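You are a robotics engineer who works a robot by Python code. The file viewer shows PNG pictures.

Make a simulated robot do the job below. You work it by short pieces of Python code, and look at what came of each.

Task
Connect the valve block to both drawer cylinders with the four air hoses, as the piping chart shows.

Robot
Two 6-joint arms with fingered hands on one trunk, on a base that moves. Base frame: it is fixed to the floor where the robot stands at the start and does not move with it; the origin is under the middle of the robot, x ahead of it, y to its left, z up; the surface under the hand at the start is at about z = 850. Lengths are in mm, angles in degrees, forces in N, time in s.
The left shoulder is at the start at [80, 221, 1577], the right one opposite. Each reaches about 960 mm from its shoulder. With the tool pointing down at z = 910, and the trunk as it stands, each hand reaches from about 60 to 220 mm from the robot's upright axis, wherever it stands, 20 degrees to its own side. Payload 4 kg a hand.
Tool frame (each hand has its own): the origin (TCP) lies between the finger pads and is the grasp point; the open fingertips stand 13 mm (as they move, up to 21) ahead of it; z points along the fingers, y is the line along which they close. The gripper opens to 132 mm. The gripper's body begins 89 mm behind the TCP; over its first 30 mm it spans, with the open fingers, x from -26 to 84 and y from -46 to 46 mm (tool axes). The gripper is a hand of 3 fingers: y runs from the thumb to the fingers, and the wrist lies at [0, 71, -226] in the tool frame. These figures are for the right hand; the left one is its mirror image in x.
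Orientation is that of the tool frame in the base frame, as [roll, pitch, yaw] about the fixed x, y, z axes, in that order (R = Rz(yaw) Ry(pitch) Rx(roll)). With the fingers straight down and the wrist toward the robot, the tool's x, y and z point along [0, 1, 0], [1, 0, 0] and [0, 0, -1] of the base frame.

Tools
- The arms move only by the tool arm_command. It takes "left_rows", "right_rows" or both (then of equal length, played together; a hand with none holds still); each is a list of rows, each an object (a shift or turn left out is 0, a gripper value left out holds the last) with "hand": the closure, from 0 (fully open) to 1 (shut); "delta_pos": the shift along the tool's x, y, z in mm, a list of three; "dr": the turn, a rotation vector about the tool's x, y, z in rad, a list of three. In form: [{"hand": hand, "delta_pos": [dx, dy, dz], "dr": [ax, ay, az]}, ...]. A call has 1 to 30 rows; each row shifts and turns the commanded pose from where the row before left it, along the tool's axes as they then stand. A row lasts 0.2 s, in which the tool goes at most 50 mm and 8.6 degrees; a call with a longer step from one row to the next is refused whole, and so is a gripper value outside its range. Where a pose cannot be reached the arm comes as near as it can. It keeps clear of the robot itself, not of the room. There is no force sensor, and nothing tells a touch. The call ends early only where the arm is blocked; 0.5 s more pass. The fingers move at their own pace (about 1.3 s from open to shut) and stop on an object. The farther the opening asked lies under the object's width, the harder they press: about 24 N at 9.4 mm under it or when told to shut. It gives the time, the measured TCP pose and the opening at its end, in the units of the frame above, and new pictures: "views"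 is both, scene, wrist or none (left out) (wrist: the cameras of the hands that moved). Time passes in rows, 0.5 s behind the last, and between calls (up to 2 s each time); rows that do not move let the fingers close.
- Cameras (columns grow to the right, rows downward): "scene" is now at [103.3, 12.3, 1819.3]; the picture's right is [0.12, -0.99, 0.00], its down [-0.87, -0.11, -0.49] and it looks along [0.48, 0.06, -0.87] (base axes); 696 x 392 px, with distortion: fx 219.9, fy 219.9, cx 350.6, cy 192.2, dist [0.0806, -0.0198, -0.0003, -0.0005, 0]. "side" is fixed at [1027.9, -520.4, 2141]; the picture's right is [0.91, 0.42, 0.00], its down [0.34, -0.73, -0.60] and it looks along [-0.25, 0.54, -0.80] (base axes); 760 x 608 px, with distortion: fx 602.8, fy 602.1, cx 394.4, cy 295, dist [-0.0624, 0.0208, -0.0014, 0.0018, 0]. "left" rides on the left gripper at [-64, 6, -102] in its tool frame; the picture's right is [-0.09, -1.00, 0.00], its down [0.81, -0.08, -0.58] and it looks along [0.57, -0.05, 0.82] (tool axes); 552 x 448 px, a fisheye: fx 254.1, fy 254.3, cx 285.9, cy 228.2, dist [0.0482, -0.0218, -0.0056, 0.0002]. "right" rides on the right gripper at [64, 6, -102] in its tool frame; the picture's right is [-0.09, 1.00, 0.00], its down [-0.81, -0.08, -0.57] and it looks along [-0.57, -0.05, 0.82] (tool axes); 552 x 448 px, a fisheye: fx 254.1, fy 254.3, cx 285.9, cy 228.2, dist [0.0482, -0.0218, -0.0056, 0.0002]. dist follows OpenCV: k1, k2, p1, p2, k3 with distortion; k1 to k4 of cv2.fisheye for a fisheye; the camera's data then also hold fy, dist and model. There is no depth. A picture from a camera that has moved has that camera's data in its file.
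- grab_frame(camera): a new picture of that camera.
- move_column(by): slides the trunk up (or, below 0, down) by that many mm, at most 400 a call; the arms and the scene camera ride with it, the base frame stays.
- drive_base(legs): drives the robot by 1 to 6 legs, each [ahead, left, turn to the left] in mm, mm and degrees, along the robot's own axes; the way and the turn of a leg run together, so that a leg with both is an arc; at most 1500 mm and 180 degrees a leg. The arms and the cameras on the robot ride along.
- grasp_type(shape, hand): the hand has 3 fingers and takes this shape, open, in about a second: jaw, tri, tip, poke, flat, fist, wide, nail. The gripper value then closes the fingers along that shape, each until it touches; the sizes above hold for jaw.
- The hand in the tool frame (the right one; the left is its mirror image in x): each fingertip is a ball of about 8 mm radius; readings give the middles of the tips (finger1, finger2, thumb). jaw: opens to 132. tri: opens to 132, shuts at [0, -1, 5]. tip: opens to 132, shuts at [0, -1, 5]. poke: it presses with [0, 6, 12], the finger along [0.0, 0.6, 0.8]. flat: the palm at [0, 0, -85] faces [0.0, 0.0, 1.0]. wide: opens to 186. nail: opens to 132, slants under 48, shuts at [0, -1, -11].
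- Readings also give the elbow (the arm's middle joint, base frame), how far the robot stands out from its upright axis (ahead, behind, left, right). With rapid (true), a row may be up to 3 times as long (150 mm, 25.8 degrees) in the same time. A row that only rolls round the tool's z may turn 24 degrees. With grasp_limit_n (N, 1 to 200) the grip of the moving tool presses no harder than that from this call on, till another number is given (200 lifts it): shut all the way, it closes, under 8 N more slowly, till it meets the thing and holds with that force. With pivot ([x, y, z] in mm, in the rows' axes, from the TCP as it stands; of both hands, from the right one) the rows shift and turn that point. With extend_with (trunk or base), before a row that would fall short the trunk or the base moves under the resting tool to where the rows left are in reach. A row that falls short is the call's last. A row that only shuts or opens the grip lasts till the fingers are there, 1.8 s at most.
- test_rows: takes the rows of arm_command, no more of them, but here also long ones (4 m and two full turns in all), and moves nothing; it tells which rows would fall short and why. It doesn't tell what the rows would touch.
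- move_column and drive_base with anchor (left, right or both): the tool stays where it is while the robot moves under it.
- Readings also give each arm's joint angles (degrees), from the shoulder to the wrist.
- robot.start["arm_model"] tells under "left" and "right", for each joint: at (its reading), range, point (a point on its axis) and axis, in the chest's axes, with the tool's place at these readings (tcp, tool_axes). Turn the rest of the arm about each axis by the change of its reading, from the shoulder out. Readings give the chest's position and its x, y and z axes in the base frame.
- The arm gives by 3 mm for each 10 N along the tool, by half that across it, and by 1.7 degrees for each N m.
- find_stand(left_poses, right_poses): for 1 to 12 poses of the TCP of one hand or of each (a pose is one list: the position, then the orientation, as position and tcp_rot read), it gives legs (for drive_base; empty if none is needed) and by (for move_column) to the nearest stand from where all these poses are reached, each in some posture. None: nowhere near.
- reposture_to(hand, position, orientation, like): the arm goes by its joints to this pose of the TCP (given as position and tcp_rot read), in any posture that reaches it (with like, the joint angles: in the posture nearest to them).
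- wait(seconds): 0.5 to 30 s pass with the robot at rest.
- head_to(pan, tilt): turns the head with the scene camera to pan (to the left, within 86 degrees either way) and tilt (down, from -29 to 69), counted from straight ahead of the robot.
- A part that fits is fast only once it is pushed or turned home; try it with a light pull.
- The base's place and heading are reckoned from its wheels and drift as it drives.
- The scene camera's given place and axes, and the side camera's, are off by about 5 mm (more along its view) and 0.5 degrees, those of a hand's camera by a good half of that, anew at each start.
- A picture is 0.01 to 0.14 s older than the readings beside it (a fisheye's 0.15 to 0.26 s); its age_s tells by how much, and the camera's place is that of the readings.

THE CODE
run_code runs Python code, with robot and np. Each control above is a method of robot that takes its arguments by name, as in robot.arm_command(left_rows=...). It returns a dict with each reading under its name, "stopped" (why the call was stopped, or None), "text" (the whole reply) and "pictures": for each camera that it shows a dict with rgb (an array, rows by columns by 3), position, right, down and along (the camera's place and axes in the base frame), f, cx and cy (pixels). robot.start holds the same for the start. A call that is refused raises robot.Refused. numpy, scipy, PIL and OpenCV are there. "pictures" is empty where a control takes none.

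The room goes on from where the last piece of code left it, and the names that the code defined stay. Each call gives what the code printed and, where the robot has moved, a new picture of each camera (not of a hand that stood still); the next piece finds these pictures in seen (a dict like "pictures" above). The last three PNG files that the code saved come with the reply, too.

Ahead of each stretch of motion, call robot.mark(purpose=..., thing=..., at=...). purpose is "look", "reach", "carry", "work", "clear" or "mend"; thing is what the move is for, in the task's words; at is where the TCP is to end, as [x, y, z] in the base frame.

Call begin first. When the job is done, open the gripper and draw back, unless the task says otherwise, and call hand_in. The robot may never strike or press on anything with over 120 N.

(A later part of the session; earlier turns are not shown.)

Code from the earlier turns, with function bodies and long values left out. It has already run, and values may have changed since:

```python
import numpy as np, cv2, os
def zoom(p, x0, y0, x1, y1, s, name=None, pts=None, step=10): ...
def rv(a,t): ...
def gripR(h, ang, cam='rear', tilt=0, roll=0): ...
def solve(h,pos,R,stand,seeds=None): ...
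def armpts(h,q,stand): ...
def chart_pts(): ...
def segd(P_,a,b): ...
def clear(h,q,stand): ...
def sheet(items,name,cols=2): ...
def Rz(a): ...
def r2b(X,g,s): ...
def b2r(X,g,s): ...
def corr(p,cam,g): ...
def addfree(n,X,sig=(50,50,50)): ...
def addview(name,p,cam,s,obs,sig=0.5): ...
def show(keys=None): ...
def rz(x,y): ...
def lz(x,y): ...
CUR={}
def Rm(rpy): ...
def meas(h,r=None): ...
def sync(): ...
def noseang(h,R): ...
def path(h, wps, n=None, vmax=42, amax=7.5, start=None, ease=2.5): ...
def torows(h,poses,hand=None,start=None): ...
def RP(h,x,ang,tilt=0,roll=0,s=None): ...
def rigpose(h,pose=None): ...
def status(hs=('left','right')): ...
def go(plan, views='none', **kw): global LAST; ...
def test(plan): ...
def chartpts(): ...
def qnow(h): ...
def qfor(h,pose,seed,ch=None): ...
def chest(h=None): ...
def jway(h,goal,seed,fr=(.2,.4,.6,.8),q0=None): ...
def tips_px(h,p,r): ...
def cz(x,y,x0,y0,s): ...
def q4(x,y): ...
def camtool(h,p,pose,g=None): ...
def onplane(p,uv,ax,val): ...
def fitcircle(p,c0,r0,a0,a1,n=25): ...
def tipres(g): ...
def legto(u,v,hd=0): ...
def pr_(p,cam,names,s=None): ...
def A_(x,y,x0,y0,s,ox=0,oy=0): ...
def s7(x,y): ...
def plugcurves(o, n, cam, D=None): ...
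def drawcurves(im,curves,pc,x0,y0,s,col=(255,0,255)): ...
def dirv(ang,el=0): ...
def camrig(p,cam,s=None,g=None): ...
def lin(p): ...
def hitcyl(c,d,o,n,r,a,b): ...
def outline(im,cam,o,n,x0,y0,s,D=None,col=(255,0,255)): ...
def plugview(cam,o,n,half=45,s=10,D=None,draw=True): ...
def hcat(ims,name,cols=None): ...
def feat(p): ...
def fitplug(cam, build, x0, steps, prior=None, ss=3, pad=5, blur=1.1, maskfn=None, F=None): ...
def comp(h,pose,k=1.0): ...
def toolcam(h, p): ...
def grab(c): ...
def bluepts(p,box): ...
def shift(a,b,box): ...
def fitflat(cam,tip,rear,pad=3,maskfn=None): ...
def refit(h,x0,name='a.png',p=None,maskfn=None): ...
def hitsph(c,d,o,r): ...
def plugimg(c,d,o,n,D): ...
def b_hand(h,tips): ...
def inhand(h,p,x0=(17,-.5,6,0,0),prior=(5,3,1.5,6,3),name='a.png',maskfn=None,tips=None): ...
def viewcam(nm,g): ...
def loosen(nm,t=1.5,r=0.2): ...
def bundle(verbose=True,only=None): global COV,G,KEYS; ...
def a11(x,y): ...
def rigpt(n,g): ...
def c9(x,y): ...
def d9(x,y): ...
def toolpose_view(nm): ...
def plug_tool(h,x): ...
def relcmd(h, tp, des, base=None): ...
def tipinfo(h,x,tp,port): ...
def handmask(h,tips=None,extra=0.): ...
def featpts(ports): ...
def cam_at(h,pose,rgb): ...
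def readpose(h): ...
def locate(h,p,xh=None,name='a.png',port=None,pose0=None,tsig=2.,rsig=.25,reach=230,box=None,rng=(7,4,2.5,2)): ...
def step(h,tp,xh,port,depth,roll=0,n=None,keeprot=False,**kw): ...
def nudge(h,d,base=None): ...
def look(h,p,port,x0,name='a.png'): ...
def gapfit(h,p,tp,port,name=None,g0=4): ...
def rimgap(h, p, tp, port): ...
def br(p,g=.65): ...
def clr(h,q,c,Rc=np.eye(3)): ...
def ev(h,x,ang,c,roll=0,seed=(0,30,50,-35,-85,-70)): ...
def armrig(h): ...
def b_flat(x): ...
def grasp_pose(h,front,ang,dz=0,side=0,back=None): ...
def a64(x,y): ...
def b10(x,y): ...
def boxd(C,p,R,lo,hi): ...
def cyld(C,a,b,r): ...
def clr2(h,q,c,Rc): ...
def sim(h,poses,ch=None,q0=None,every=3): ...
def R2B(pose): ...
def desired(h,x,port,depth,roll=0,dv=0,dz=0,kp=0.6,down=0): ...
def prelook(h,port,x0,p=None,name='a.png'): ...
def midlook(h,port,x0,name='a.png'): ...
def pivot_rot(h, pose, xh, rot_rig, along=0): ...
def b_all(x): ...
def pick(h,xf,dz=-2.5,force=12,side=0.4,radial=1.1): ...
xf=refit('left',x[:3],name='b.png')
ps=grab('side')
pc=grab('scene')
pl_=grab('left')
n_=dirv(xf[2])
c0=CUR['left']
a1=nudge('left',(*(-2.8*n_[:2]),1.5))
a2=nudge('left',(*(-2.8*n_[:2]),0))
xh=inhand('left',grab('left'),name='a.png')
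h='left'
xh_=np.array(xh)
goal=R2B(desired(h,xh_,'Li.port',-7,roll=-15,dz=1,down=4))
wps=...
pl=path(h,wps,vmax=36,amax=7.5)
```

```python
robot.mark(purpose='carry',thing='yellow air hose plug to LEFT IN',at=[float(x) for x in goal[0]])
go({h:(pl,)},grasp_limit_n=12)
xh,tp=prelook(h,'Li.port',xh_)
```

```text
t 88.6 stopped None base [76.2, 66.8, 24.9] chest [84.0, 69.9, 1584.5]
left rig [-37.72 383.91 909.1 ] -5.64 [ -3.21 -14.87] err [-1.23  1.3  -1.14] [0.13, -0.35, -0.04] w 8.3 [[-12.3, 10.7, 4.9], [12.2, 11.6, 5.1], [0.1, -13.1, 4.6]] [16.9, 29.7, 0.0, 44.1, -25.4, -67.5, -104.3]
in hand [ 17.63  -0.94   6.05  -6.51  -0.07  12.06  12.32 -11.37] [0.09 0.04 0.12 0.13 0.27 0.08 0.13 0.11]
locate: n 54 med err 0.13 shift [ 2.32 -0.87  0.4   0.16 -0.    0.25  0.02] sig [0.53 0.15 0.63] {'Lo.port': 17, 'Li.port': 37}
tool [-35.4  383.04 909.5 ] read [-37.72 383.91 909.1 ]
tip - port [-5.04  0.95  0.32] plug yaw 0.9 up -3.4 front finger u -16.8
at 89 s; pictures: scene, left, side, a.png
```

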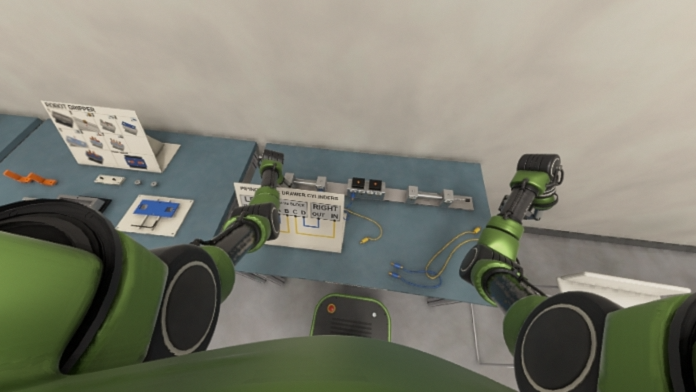

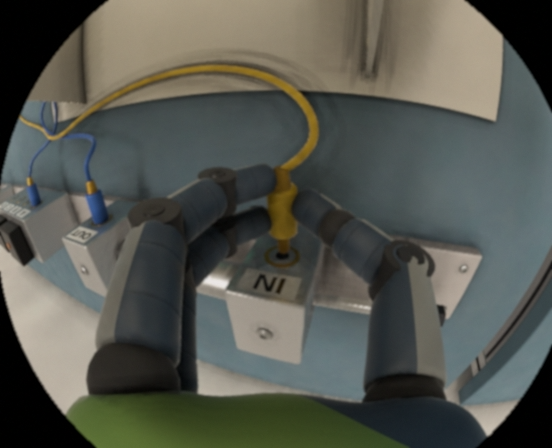

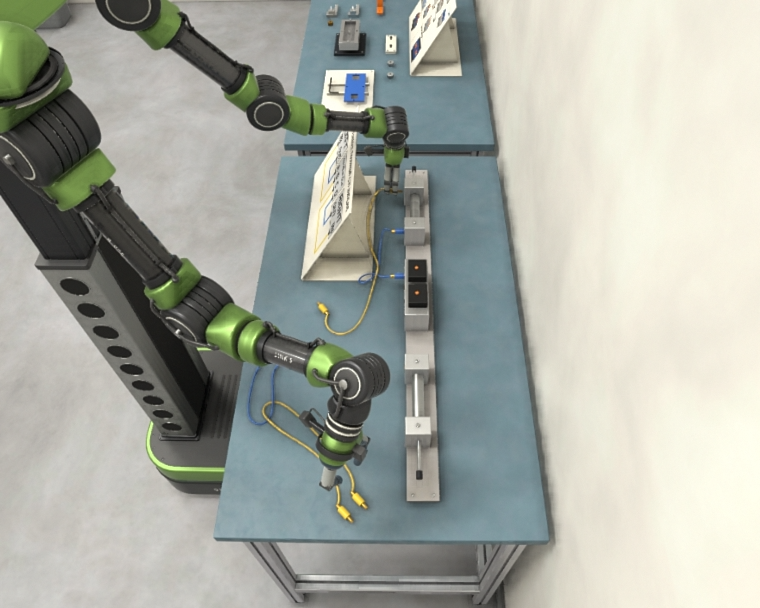

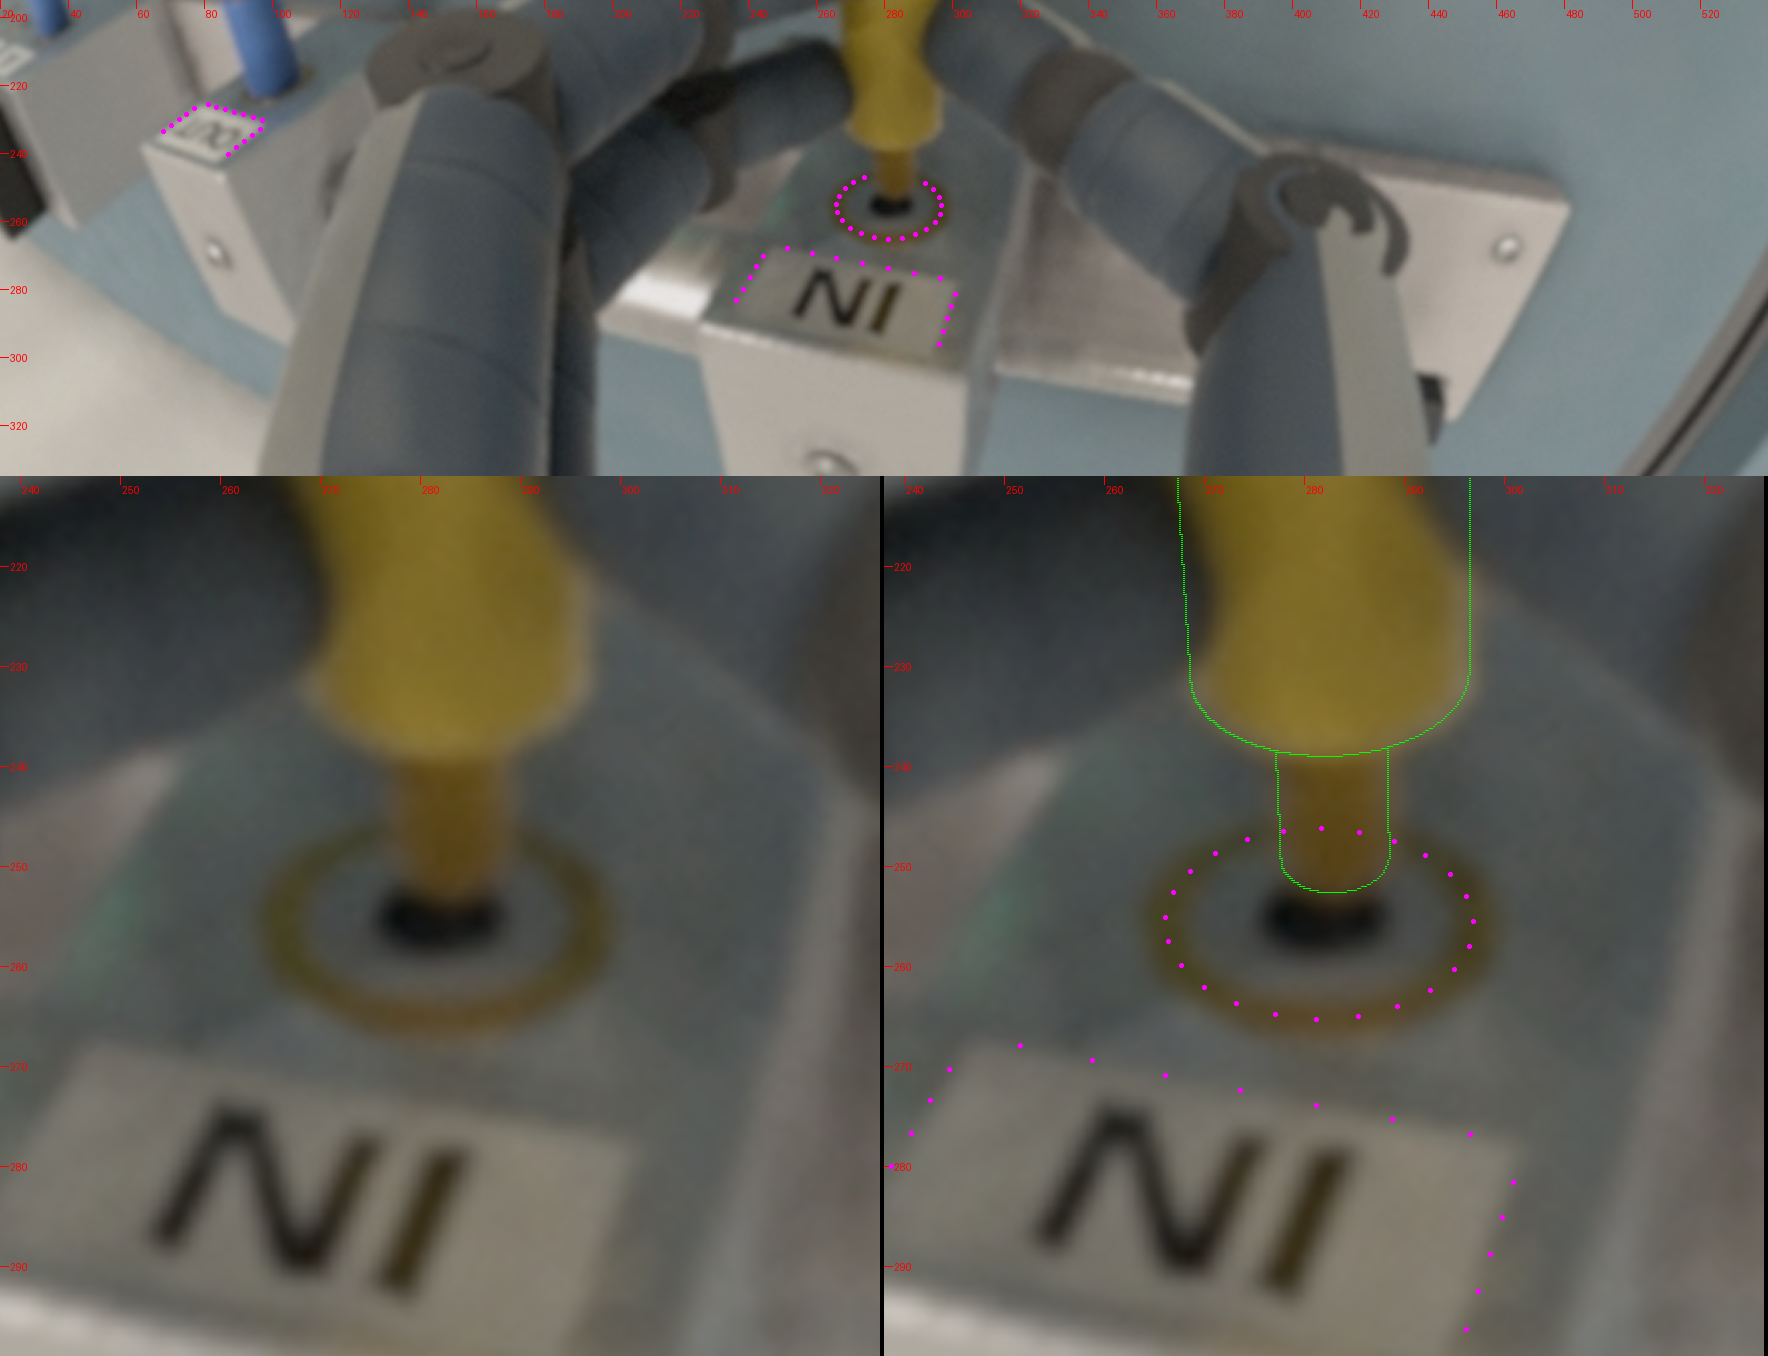

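```python
robot.mark(purpose='work',thing='push the yellow plug into LEFT IN',at=[float(x) for x in R2B(desired(h,xh,'Li.port',13,roll=-15))[0]])
c1=relcmd(h,tp,desired(h,xh,'Li.port',-1.2,roll=-15,dz=0.2,down=1.5))
go({h:(path(h,[c1],n=2,ease=1),)})
xh,tp=prelook(h,'Li.port',xh)
```

```text
t 89.5 stopped None base [76.2, 66.8, 24.9] chest [83.8, 70.0, 1584.5]
left rig [-31.98 383.2  906.9 ] -6.74 [ -1.89 -15.19] err [ 0.78  1.95 -2.18] [-0.22, -0.19, -0.23] w 8.0 [[-12.3, 10.7, 4.9], [12.2, 11.6, 5.1], [0.1, -13.1, 4.6]] [17.1, 29.2, 0.0, 44.9, -24.7, -65.6, -105.2]
in hand [ 17.78  -1.14   6.18  -5.41  -0.06  11.11  12.14 -12.13] [0.08 0.04 0.11 0.12 0.26 0.07 0.13 0.1 ]
locate: n 54 med err 0.16 shift [ 0.32  0.83  2.11  0.37 -0.03  0.26  0.04] sig [0.68 0.17 0.79] {'Lo.port': 17, 'Li.port': 37}
tool [-31.66 384.03 909.01] read [-31.98 383.2  906.9 ]
tip - port [-0.97  1.24  0.63] plug yaw -1.2 up -1.5 front finger u -13.4
at 90 s; pictures: scene, left, side, a.png
```

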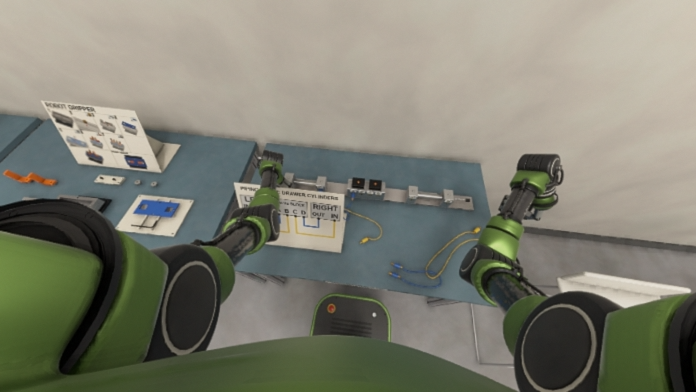

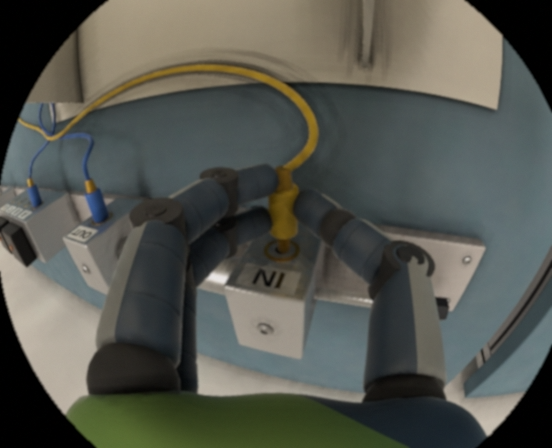

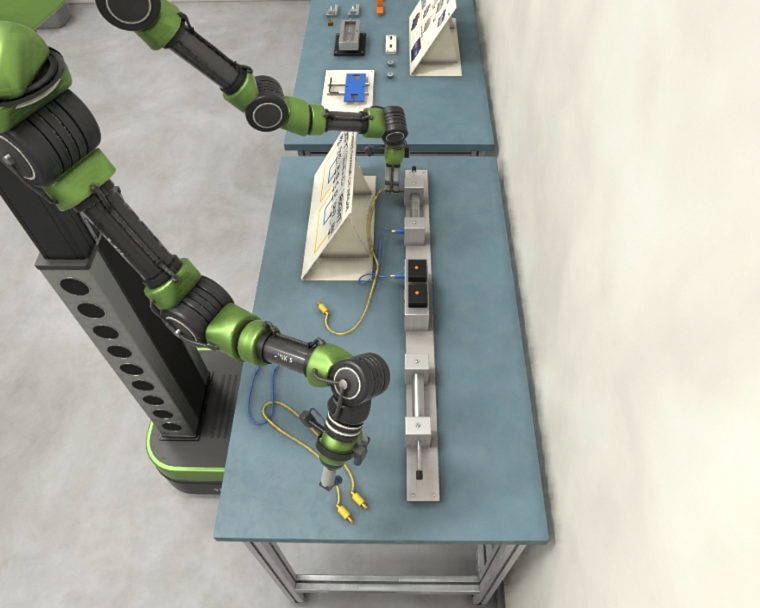

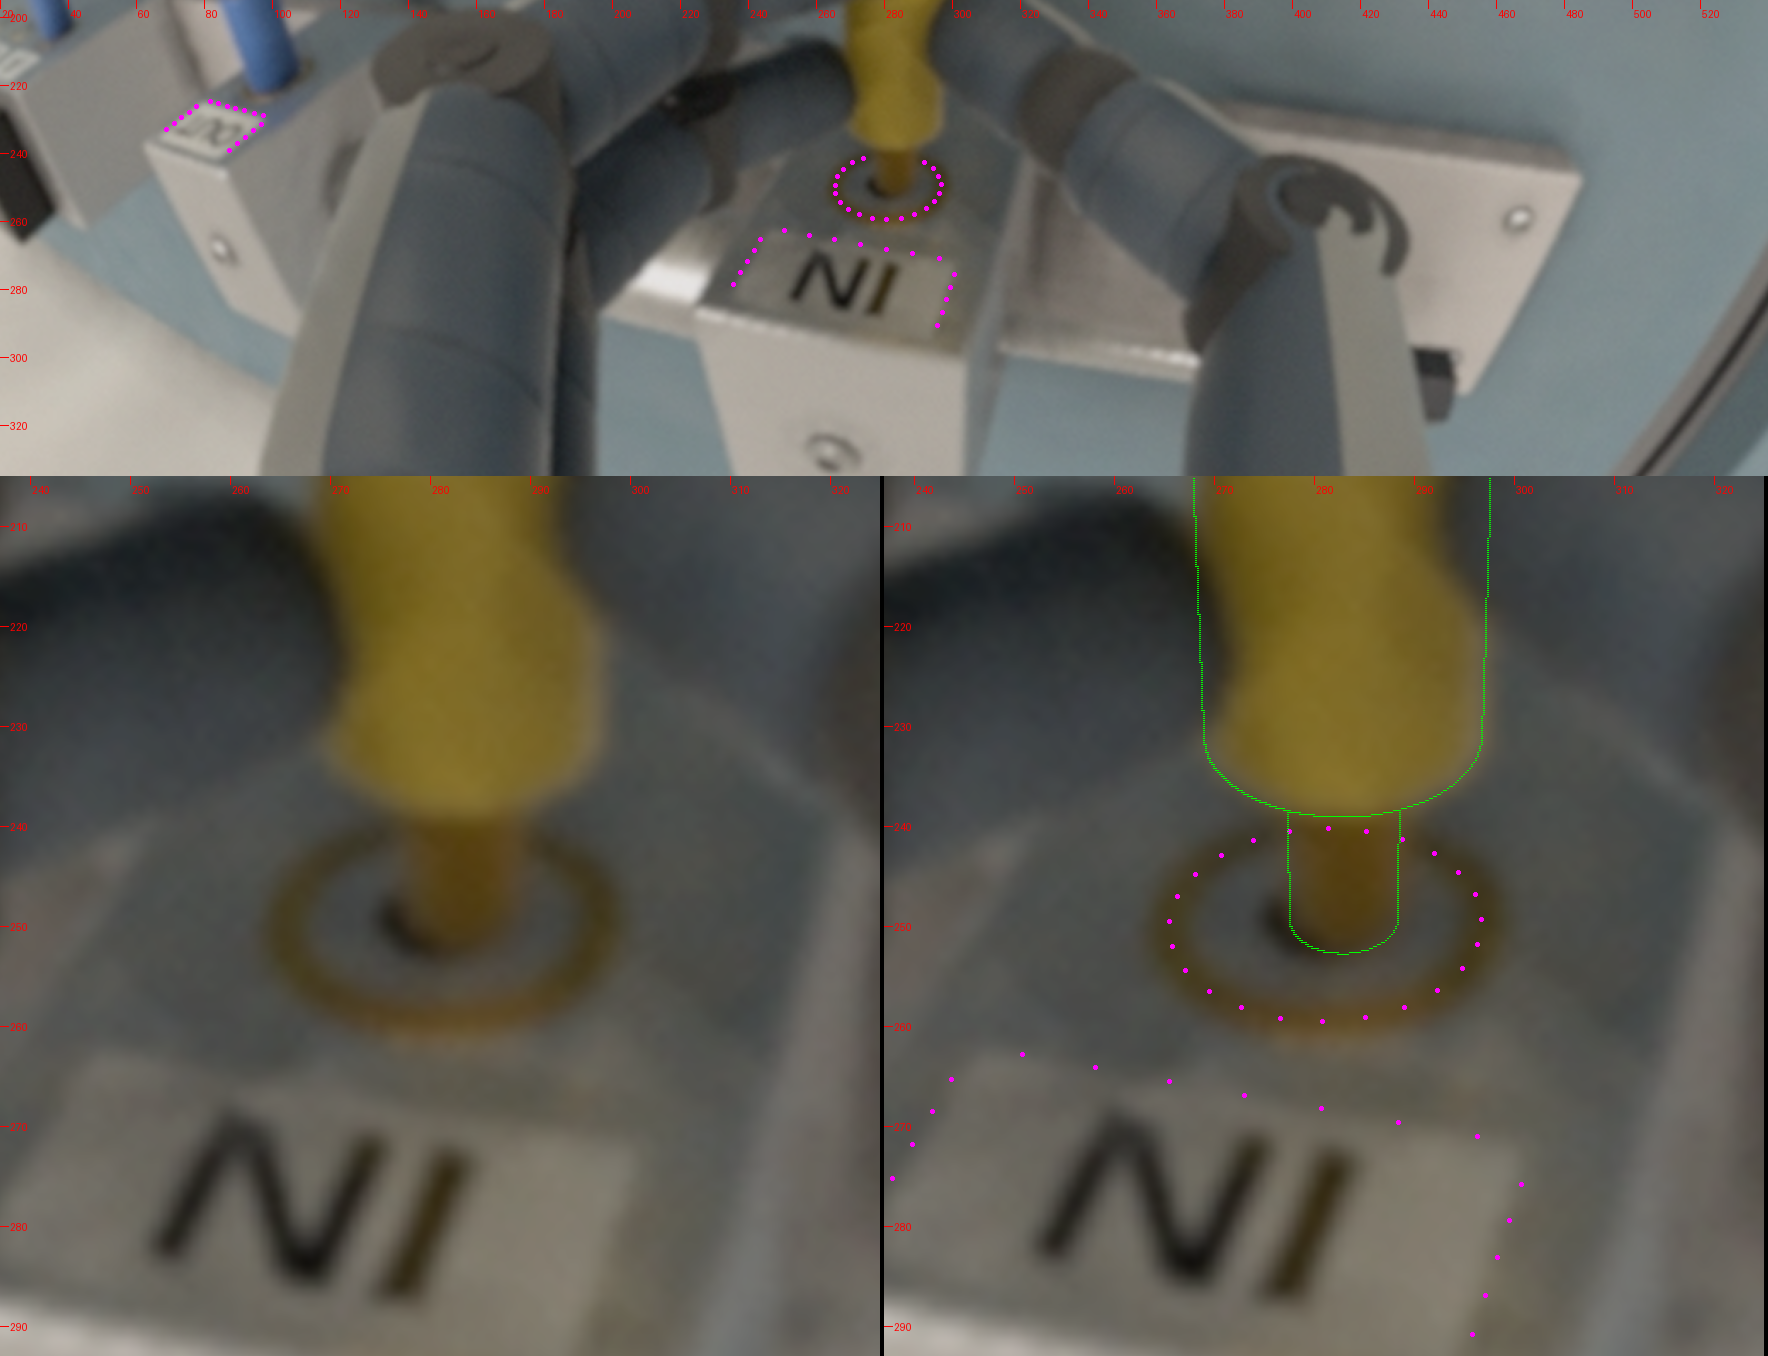

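```python
c1=nudge(h,(0.3,-1.7,-0.2));c2=nudge(h,(3.5,-1.7,-0.2));c3=nudge(h,(7,-1.7,-0.2))
go({h:([c1,c1,c2,c3],)})
xh,tp=midlook(h,'Li.port',xh)
```

```text
t 90.9 stopped None base [76.1, 66.8, 25.0] chest [81.9, 71.6, 1585.2]
left rig [-28.04 383.12 907.4 ] -6.64 [ -2.05 -15.08] err [-2.67  2.12 -1.48] [-0.19, 0.03, -0.13] w 8.0 [[-12.3, 10.7, 4.9], [12.2, 11.6, 5.1], [0.1, -13.1, 4.6]] [16.8, 30.7, 0.0, 42.1, -25.0, -64.8, -104.4]
in hand [ 17.71  -1.23   5.85  -5.72  -0.47  11.11  11.76 -11.94] [0.07 0.06 0.1  0.18 0.24 0.07 0.14 0.1 ]
locate: n 44 med err 0.18 shift [ 1.17 -0.92  0.12  0.06  0.   -0.03  0.02] sig [0.49 0.15 0.59] {'Lo.port': 17, 'Li.port': 27}
tool [-26.87 382.2  907.52] read [-28.04 383.12 907.4 ] rim 2.8
tip - port [ 3.73 -0.44 -0.61] plug yaw -1.0 up -1.4 front finger u -8.6
at 91 s; pictures: scene, left, side, a.png
```

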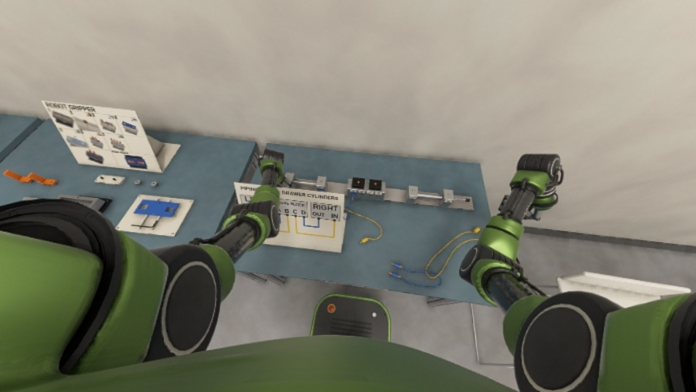

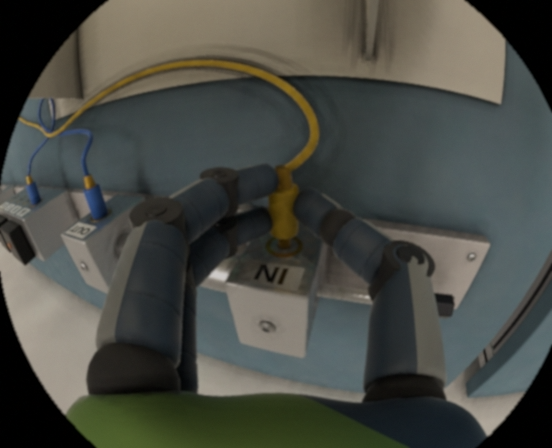

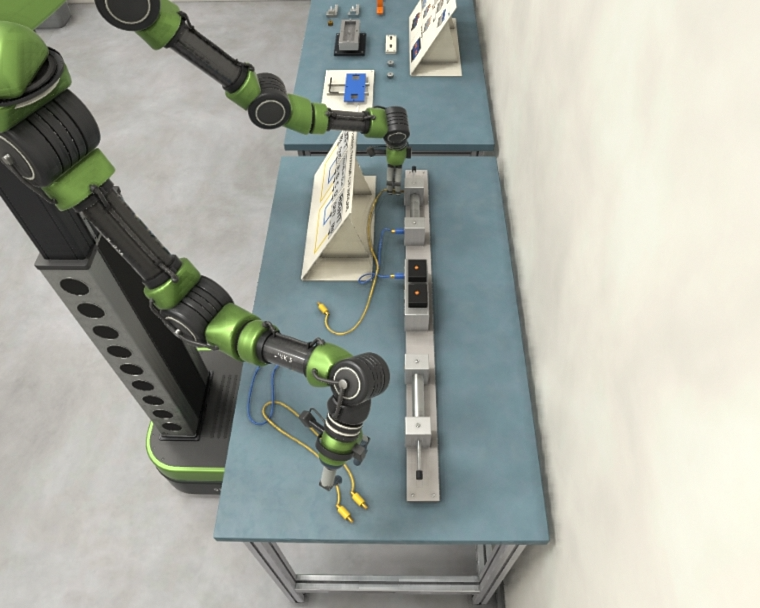

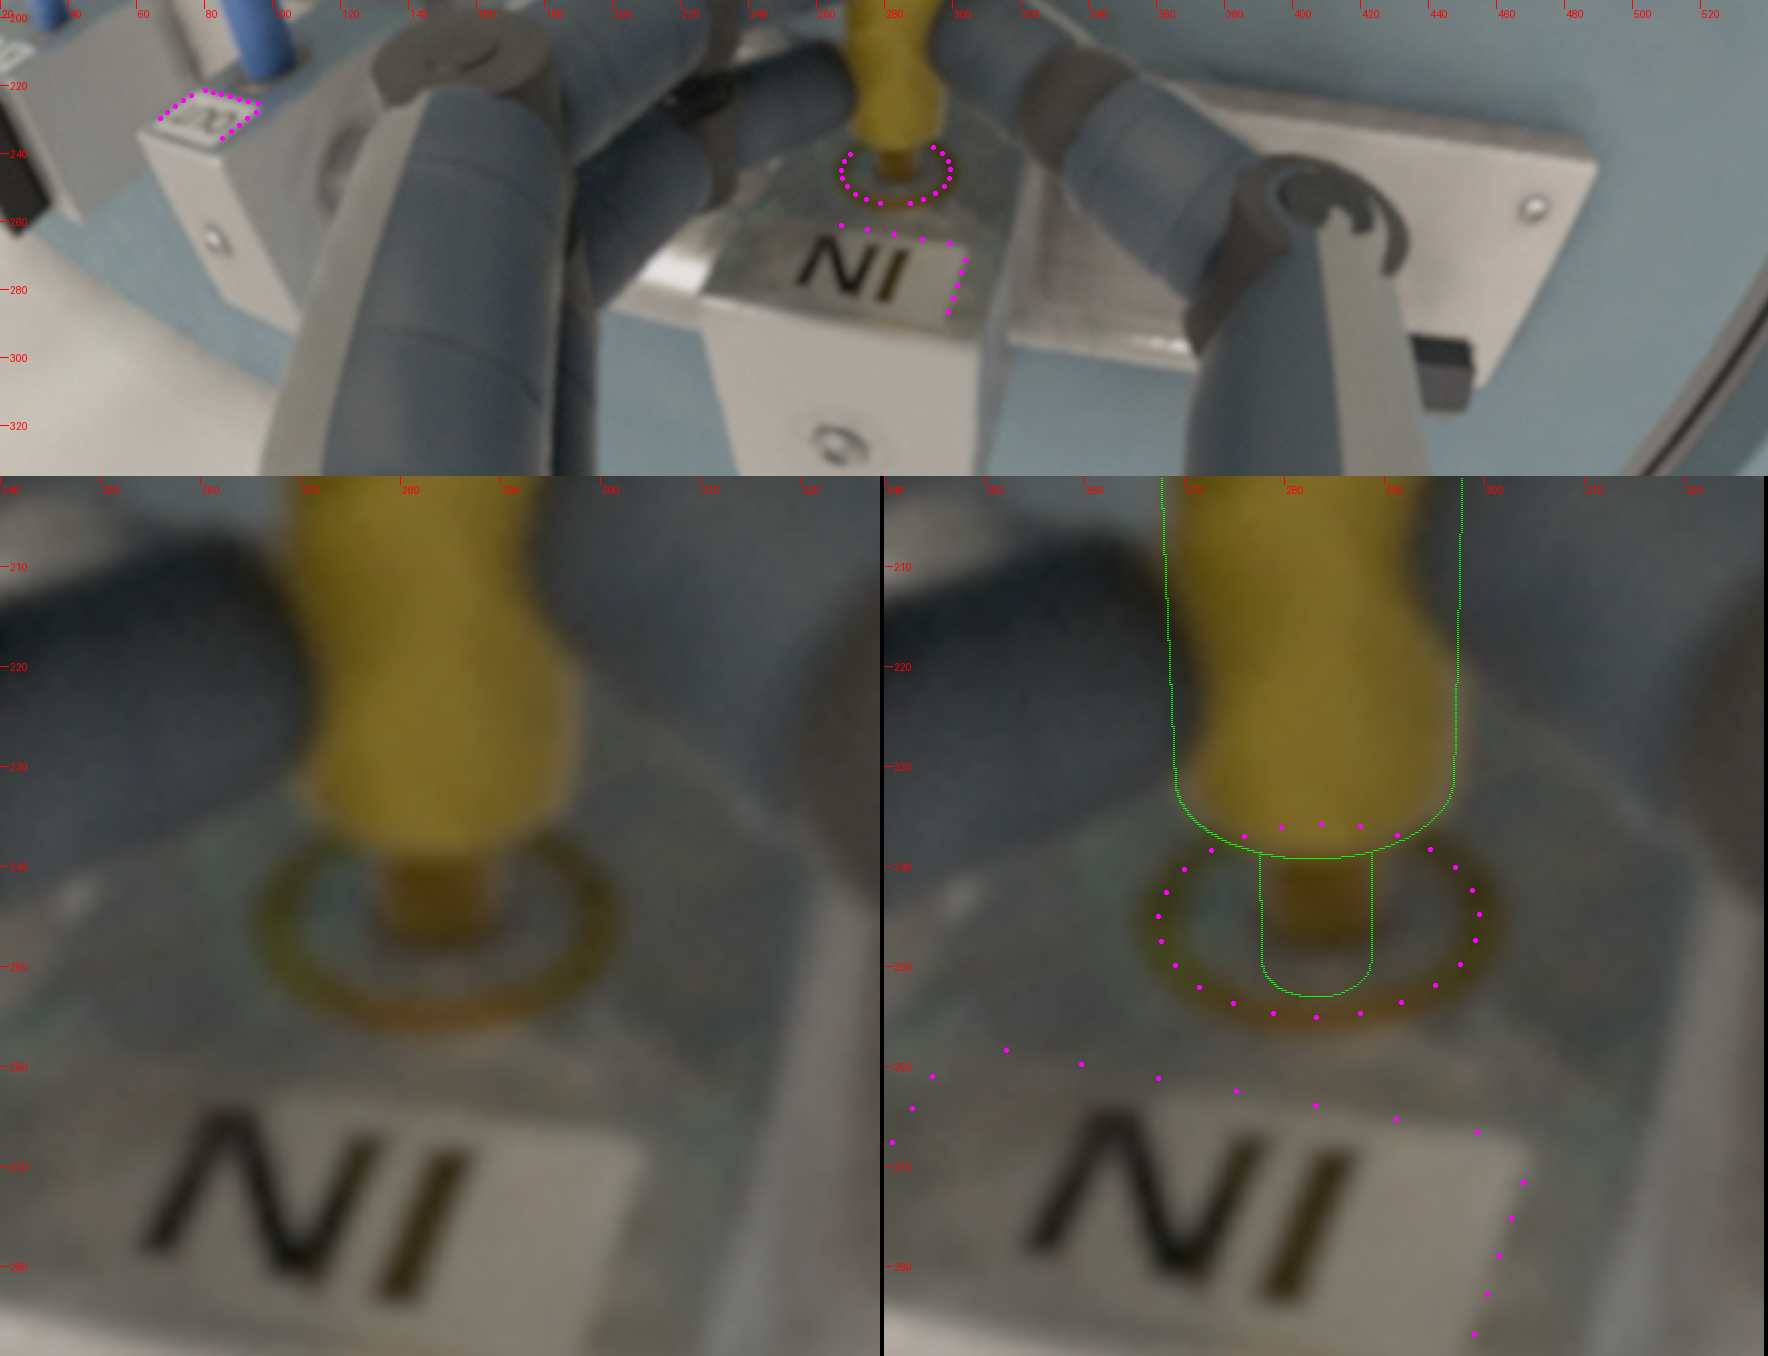

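```python
def push(h,xh,dist,lean=2.0,dv=0,dz=0,n=5,force=22,yaw=0):
    c0=CUR[h];out=[c0]
    for i in range(1,n+1):
        f=i/n;out.append(pivot_rot(h,nudge(h,(dist*f,dv*f,dz*f),c0),xh,Rz(yaw*f)@rv([0,1,0],np.radians(-lean*f))))
    return go({h:(out+[out[-1]],[1.0]+[None]*(n+1))},grasp_limit_n=force)
push(h,xh,16.0,lean=2.0,dv=0.2,dz=0.3)
xh2,tp=midlook(h,'Li.port',xh)
```

```text
t 92.7 stopped None base [76.0, 66.8, 25.0] chest [79.4, 68.5, 1584.2]
left rig [-19.43 382.17 907.3 ] -6.84 [ -0.74 -15.04] err [-8.69 -1.97 -1.26] [-0.4, 0.58, -0.33] w 9.2 [[-12.6, 10.7, 4.7], [12.2, 11.6, 5.1], [-0.4, -11.8, 3.5]] [16.5, 32.9, 0.0, 37.9, -25.5, -61.9, -102.7]
in hand [ 17.29  -1.43   5.71  -7.9   -0.56  10.75  12.09 -10.96] [0.09 0.08 0.11 0.23 0.25 0.08 0.16 0.1 ]
locate: n 25 med err 0.19 shift [ 3.06  0.74 -0.93  0.13  0.    0.05 -0.04] sig [0.59 0.21 0.7 ] {'Lo.port': 17, 'Li.port': 8}
tool [-16.37 382.91 906.37] read [-19.43 382.17 907.3 ] rim 11.2
tip - port [13.99  0.98 -1.05] plug yaw 1.0 up -0.4 front finger u 1.9
at 93 s; pictures: scene, left, side, a.png
```

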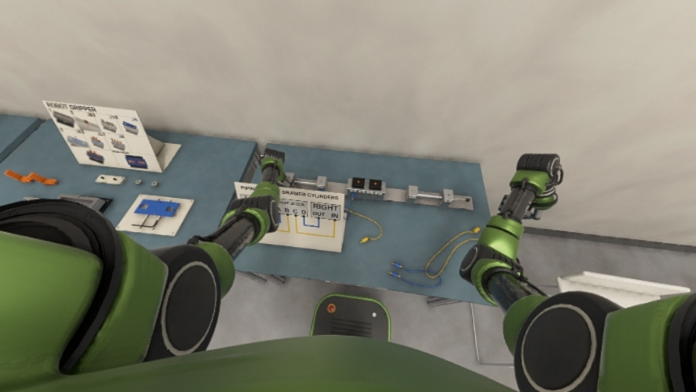

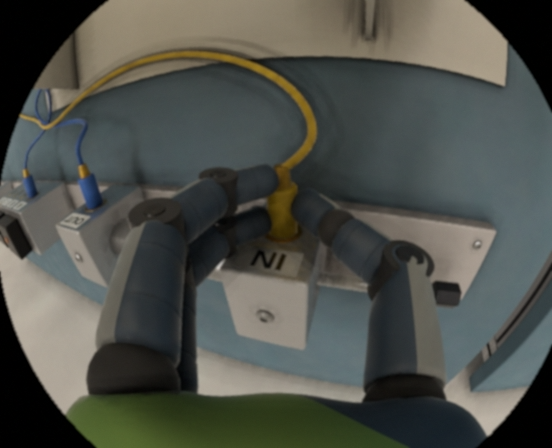

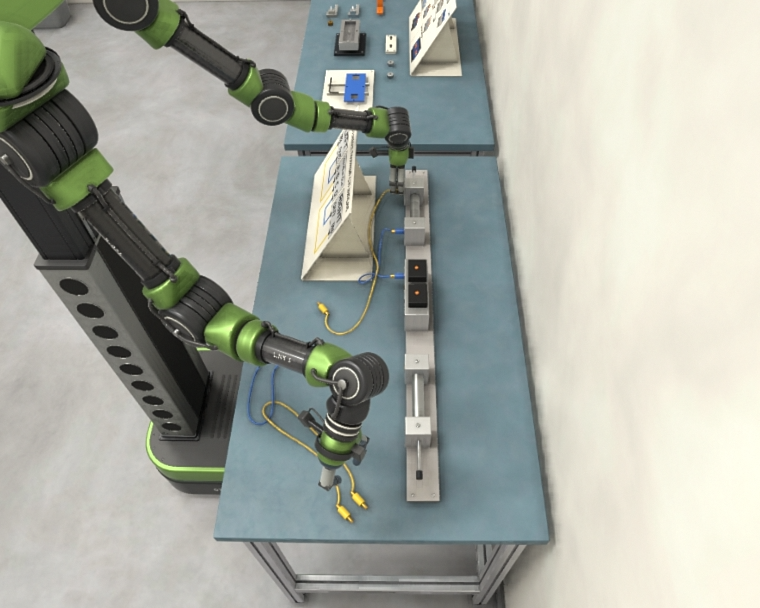

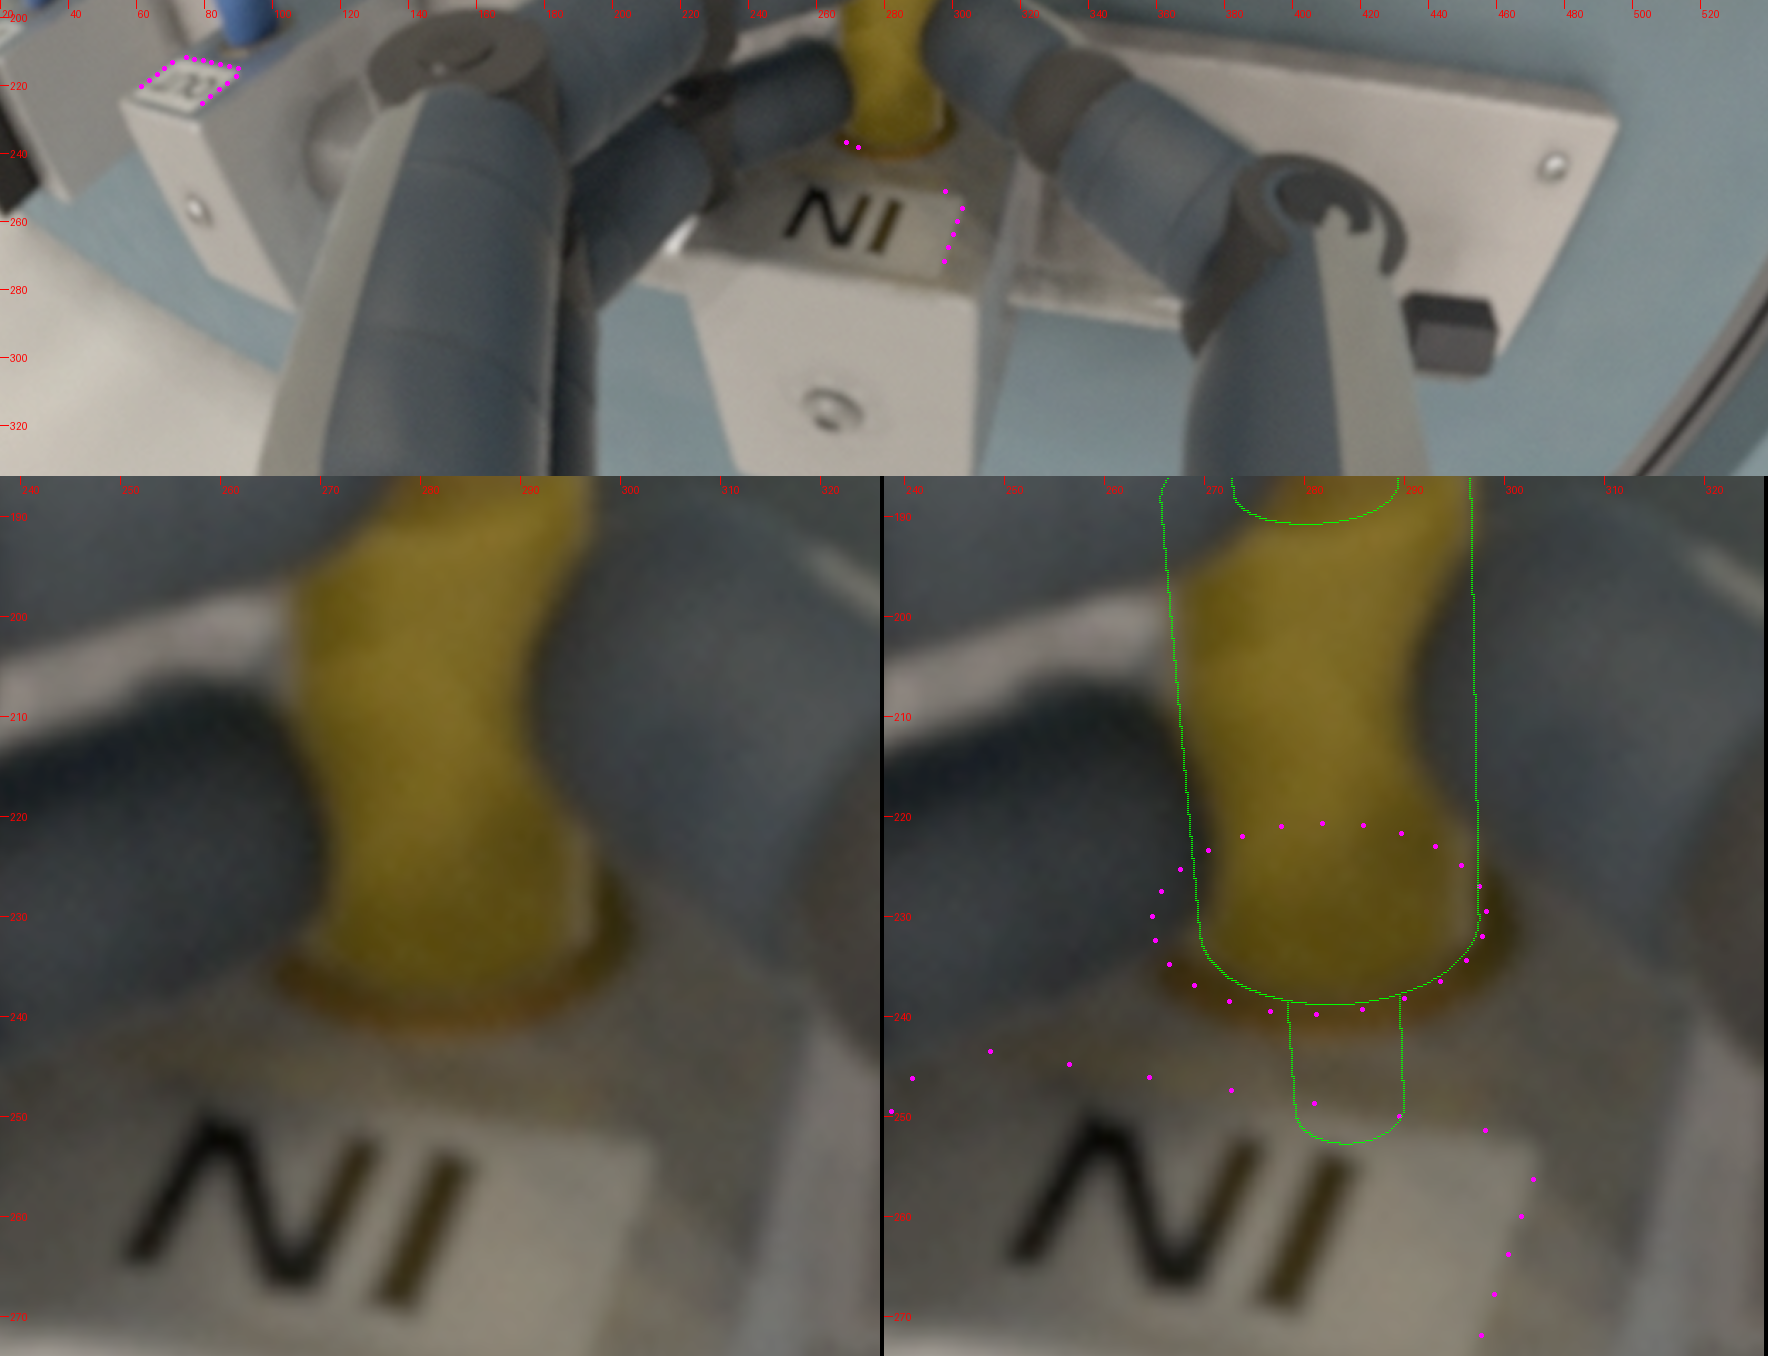

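```python
def pullopen(h,back=9,pull=2.8,dz=-1.0,dv=0):
    c0=CUR[h]
    a=nudge(h,(-back/2,dv/2,dz/2),c0);b=nudge(h,(-back,dv,dz),c0);c=nudge(h,(-back-pull,dv,dz),c0)
    go({h:([a,b,c,c],[1.0,None,None,None])},grasp_limit_n=14)
    p=grab(h)
    go({h:([c],[0.8])})
    return p
robot.mark(purpose='work',thing='light pull on the yellow plug in LEFT IN',at=[float(x) for x in nudge(h,(-11.8,0,-1))[0]])
pp=pullopen(h,back=9,dv=-0.8)
p=grab(h);tp=locate(h,p,None,port='Li.port',name='a.png');print('rim',rimgap(h,p,tp,'Li.port'));gapfit(h,p,tp,'Li.port',name='b.png',g0=1)
```

```text
t 93.7 stopped None base [76.5, 67.0, 24.9] chest [84.9, 70.3, 1585.1]
left rig [-18.68 382.82 907.  ] -6.84 [  0.08 -14.75] err [ 2.05  4.66 -0.56] [0.23, -0.05, -0.32] w 9.1 [[-12.3, 10.8, 4.3], [12.2, 11.6, 5.1], [-0.7, -11.8, 4.3]] [16.7, 30.1, 0.0, 43.2, -25.0, -63.2, -103.5]
t 95.1 stopped None base [76.1, 66.8, 24.9] chest [84.3, 70.8, 1583.8]
left rig [-22.32 381.43 905.4 ] -6.94 [ -0.22 -14.62] err [-0.65  1.86 -2.16] [0.23, 0.26, -0.41] w 26.2 [[-11.7, 21.1, 5.0], [12.6, 21.5, 5.0], [-0.1, -23.3, 3.8]] [16.7, 29.9, 0.0, 43.3, -25.0, -63.3, -103.6]
locate: n 44 med err 0.25 shift [ 1.25 -0.3   0.49 -0.03  0.16  0.36 -0.45] sig [0.62 0.19 0.7 ] {'Lo.port': 17, 'Li.port': 27}
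rim 10.199999999999942
gap -1.31 dv -0.00 yaw 2.1 up 7.0 [0.11 0.07 0.35 0.88]
at 95 s; pictures: scene, left, side, a.png, b.png
```

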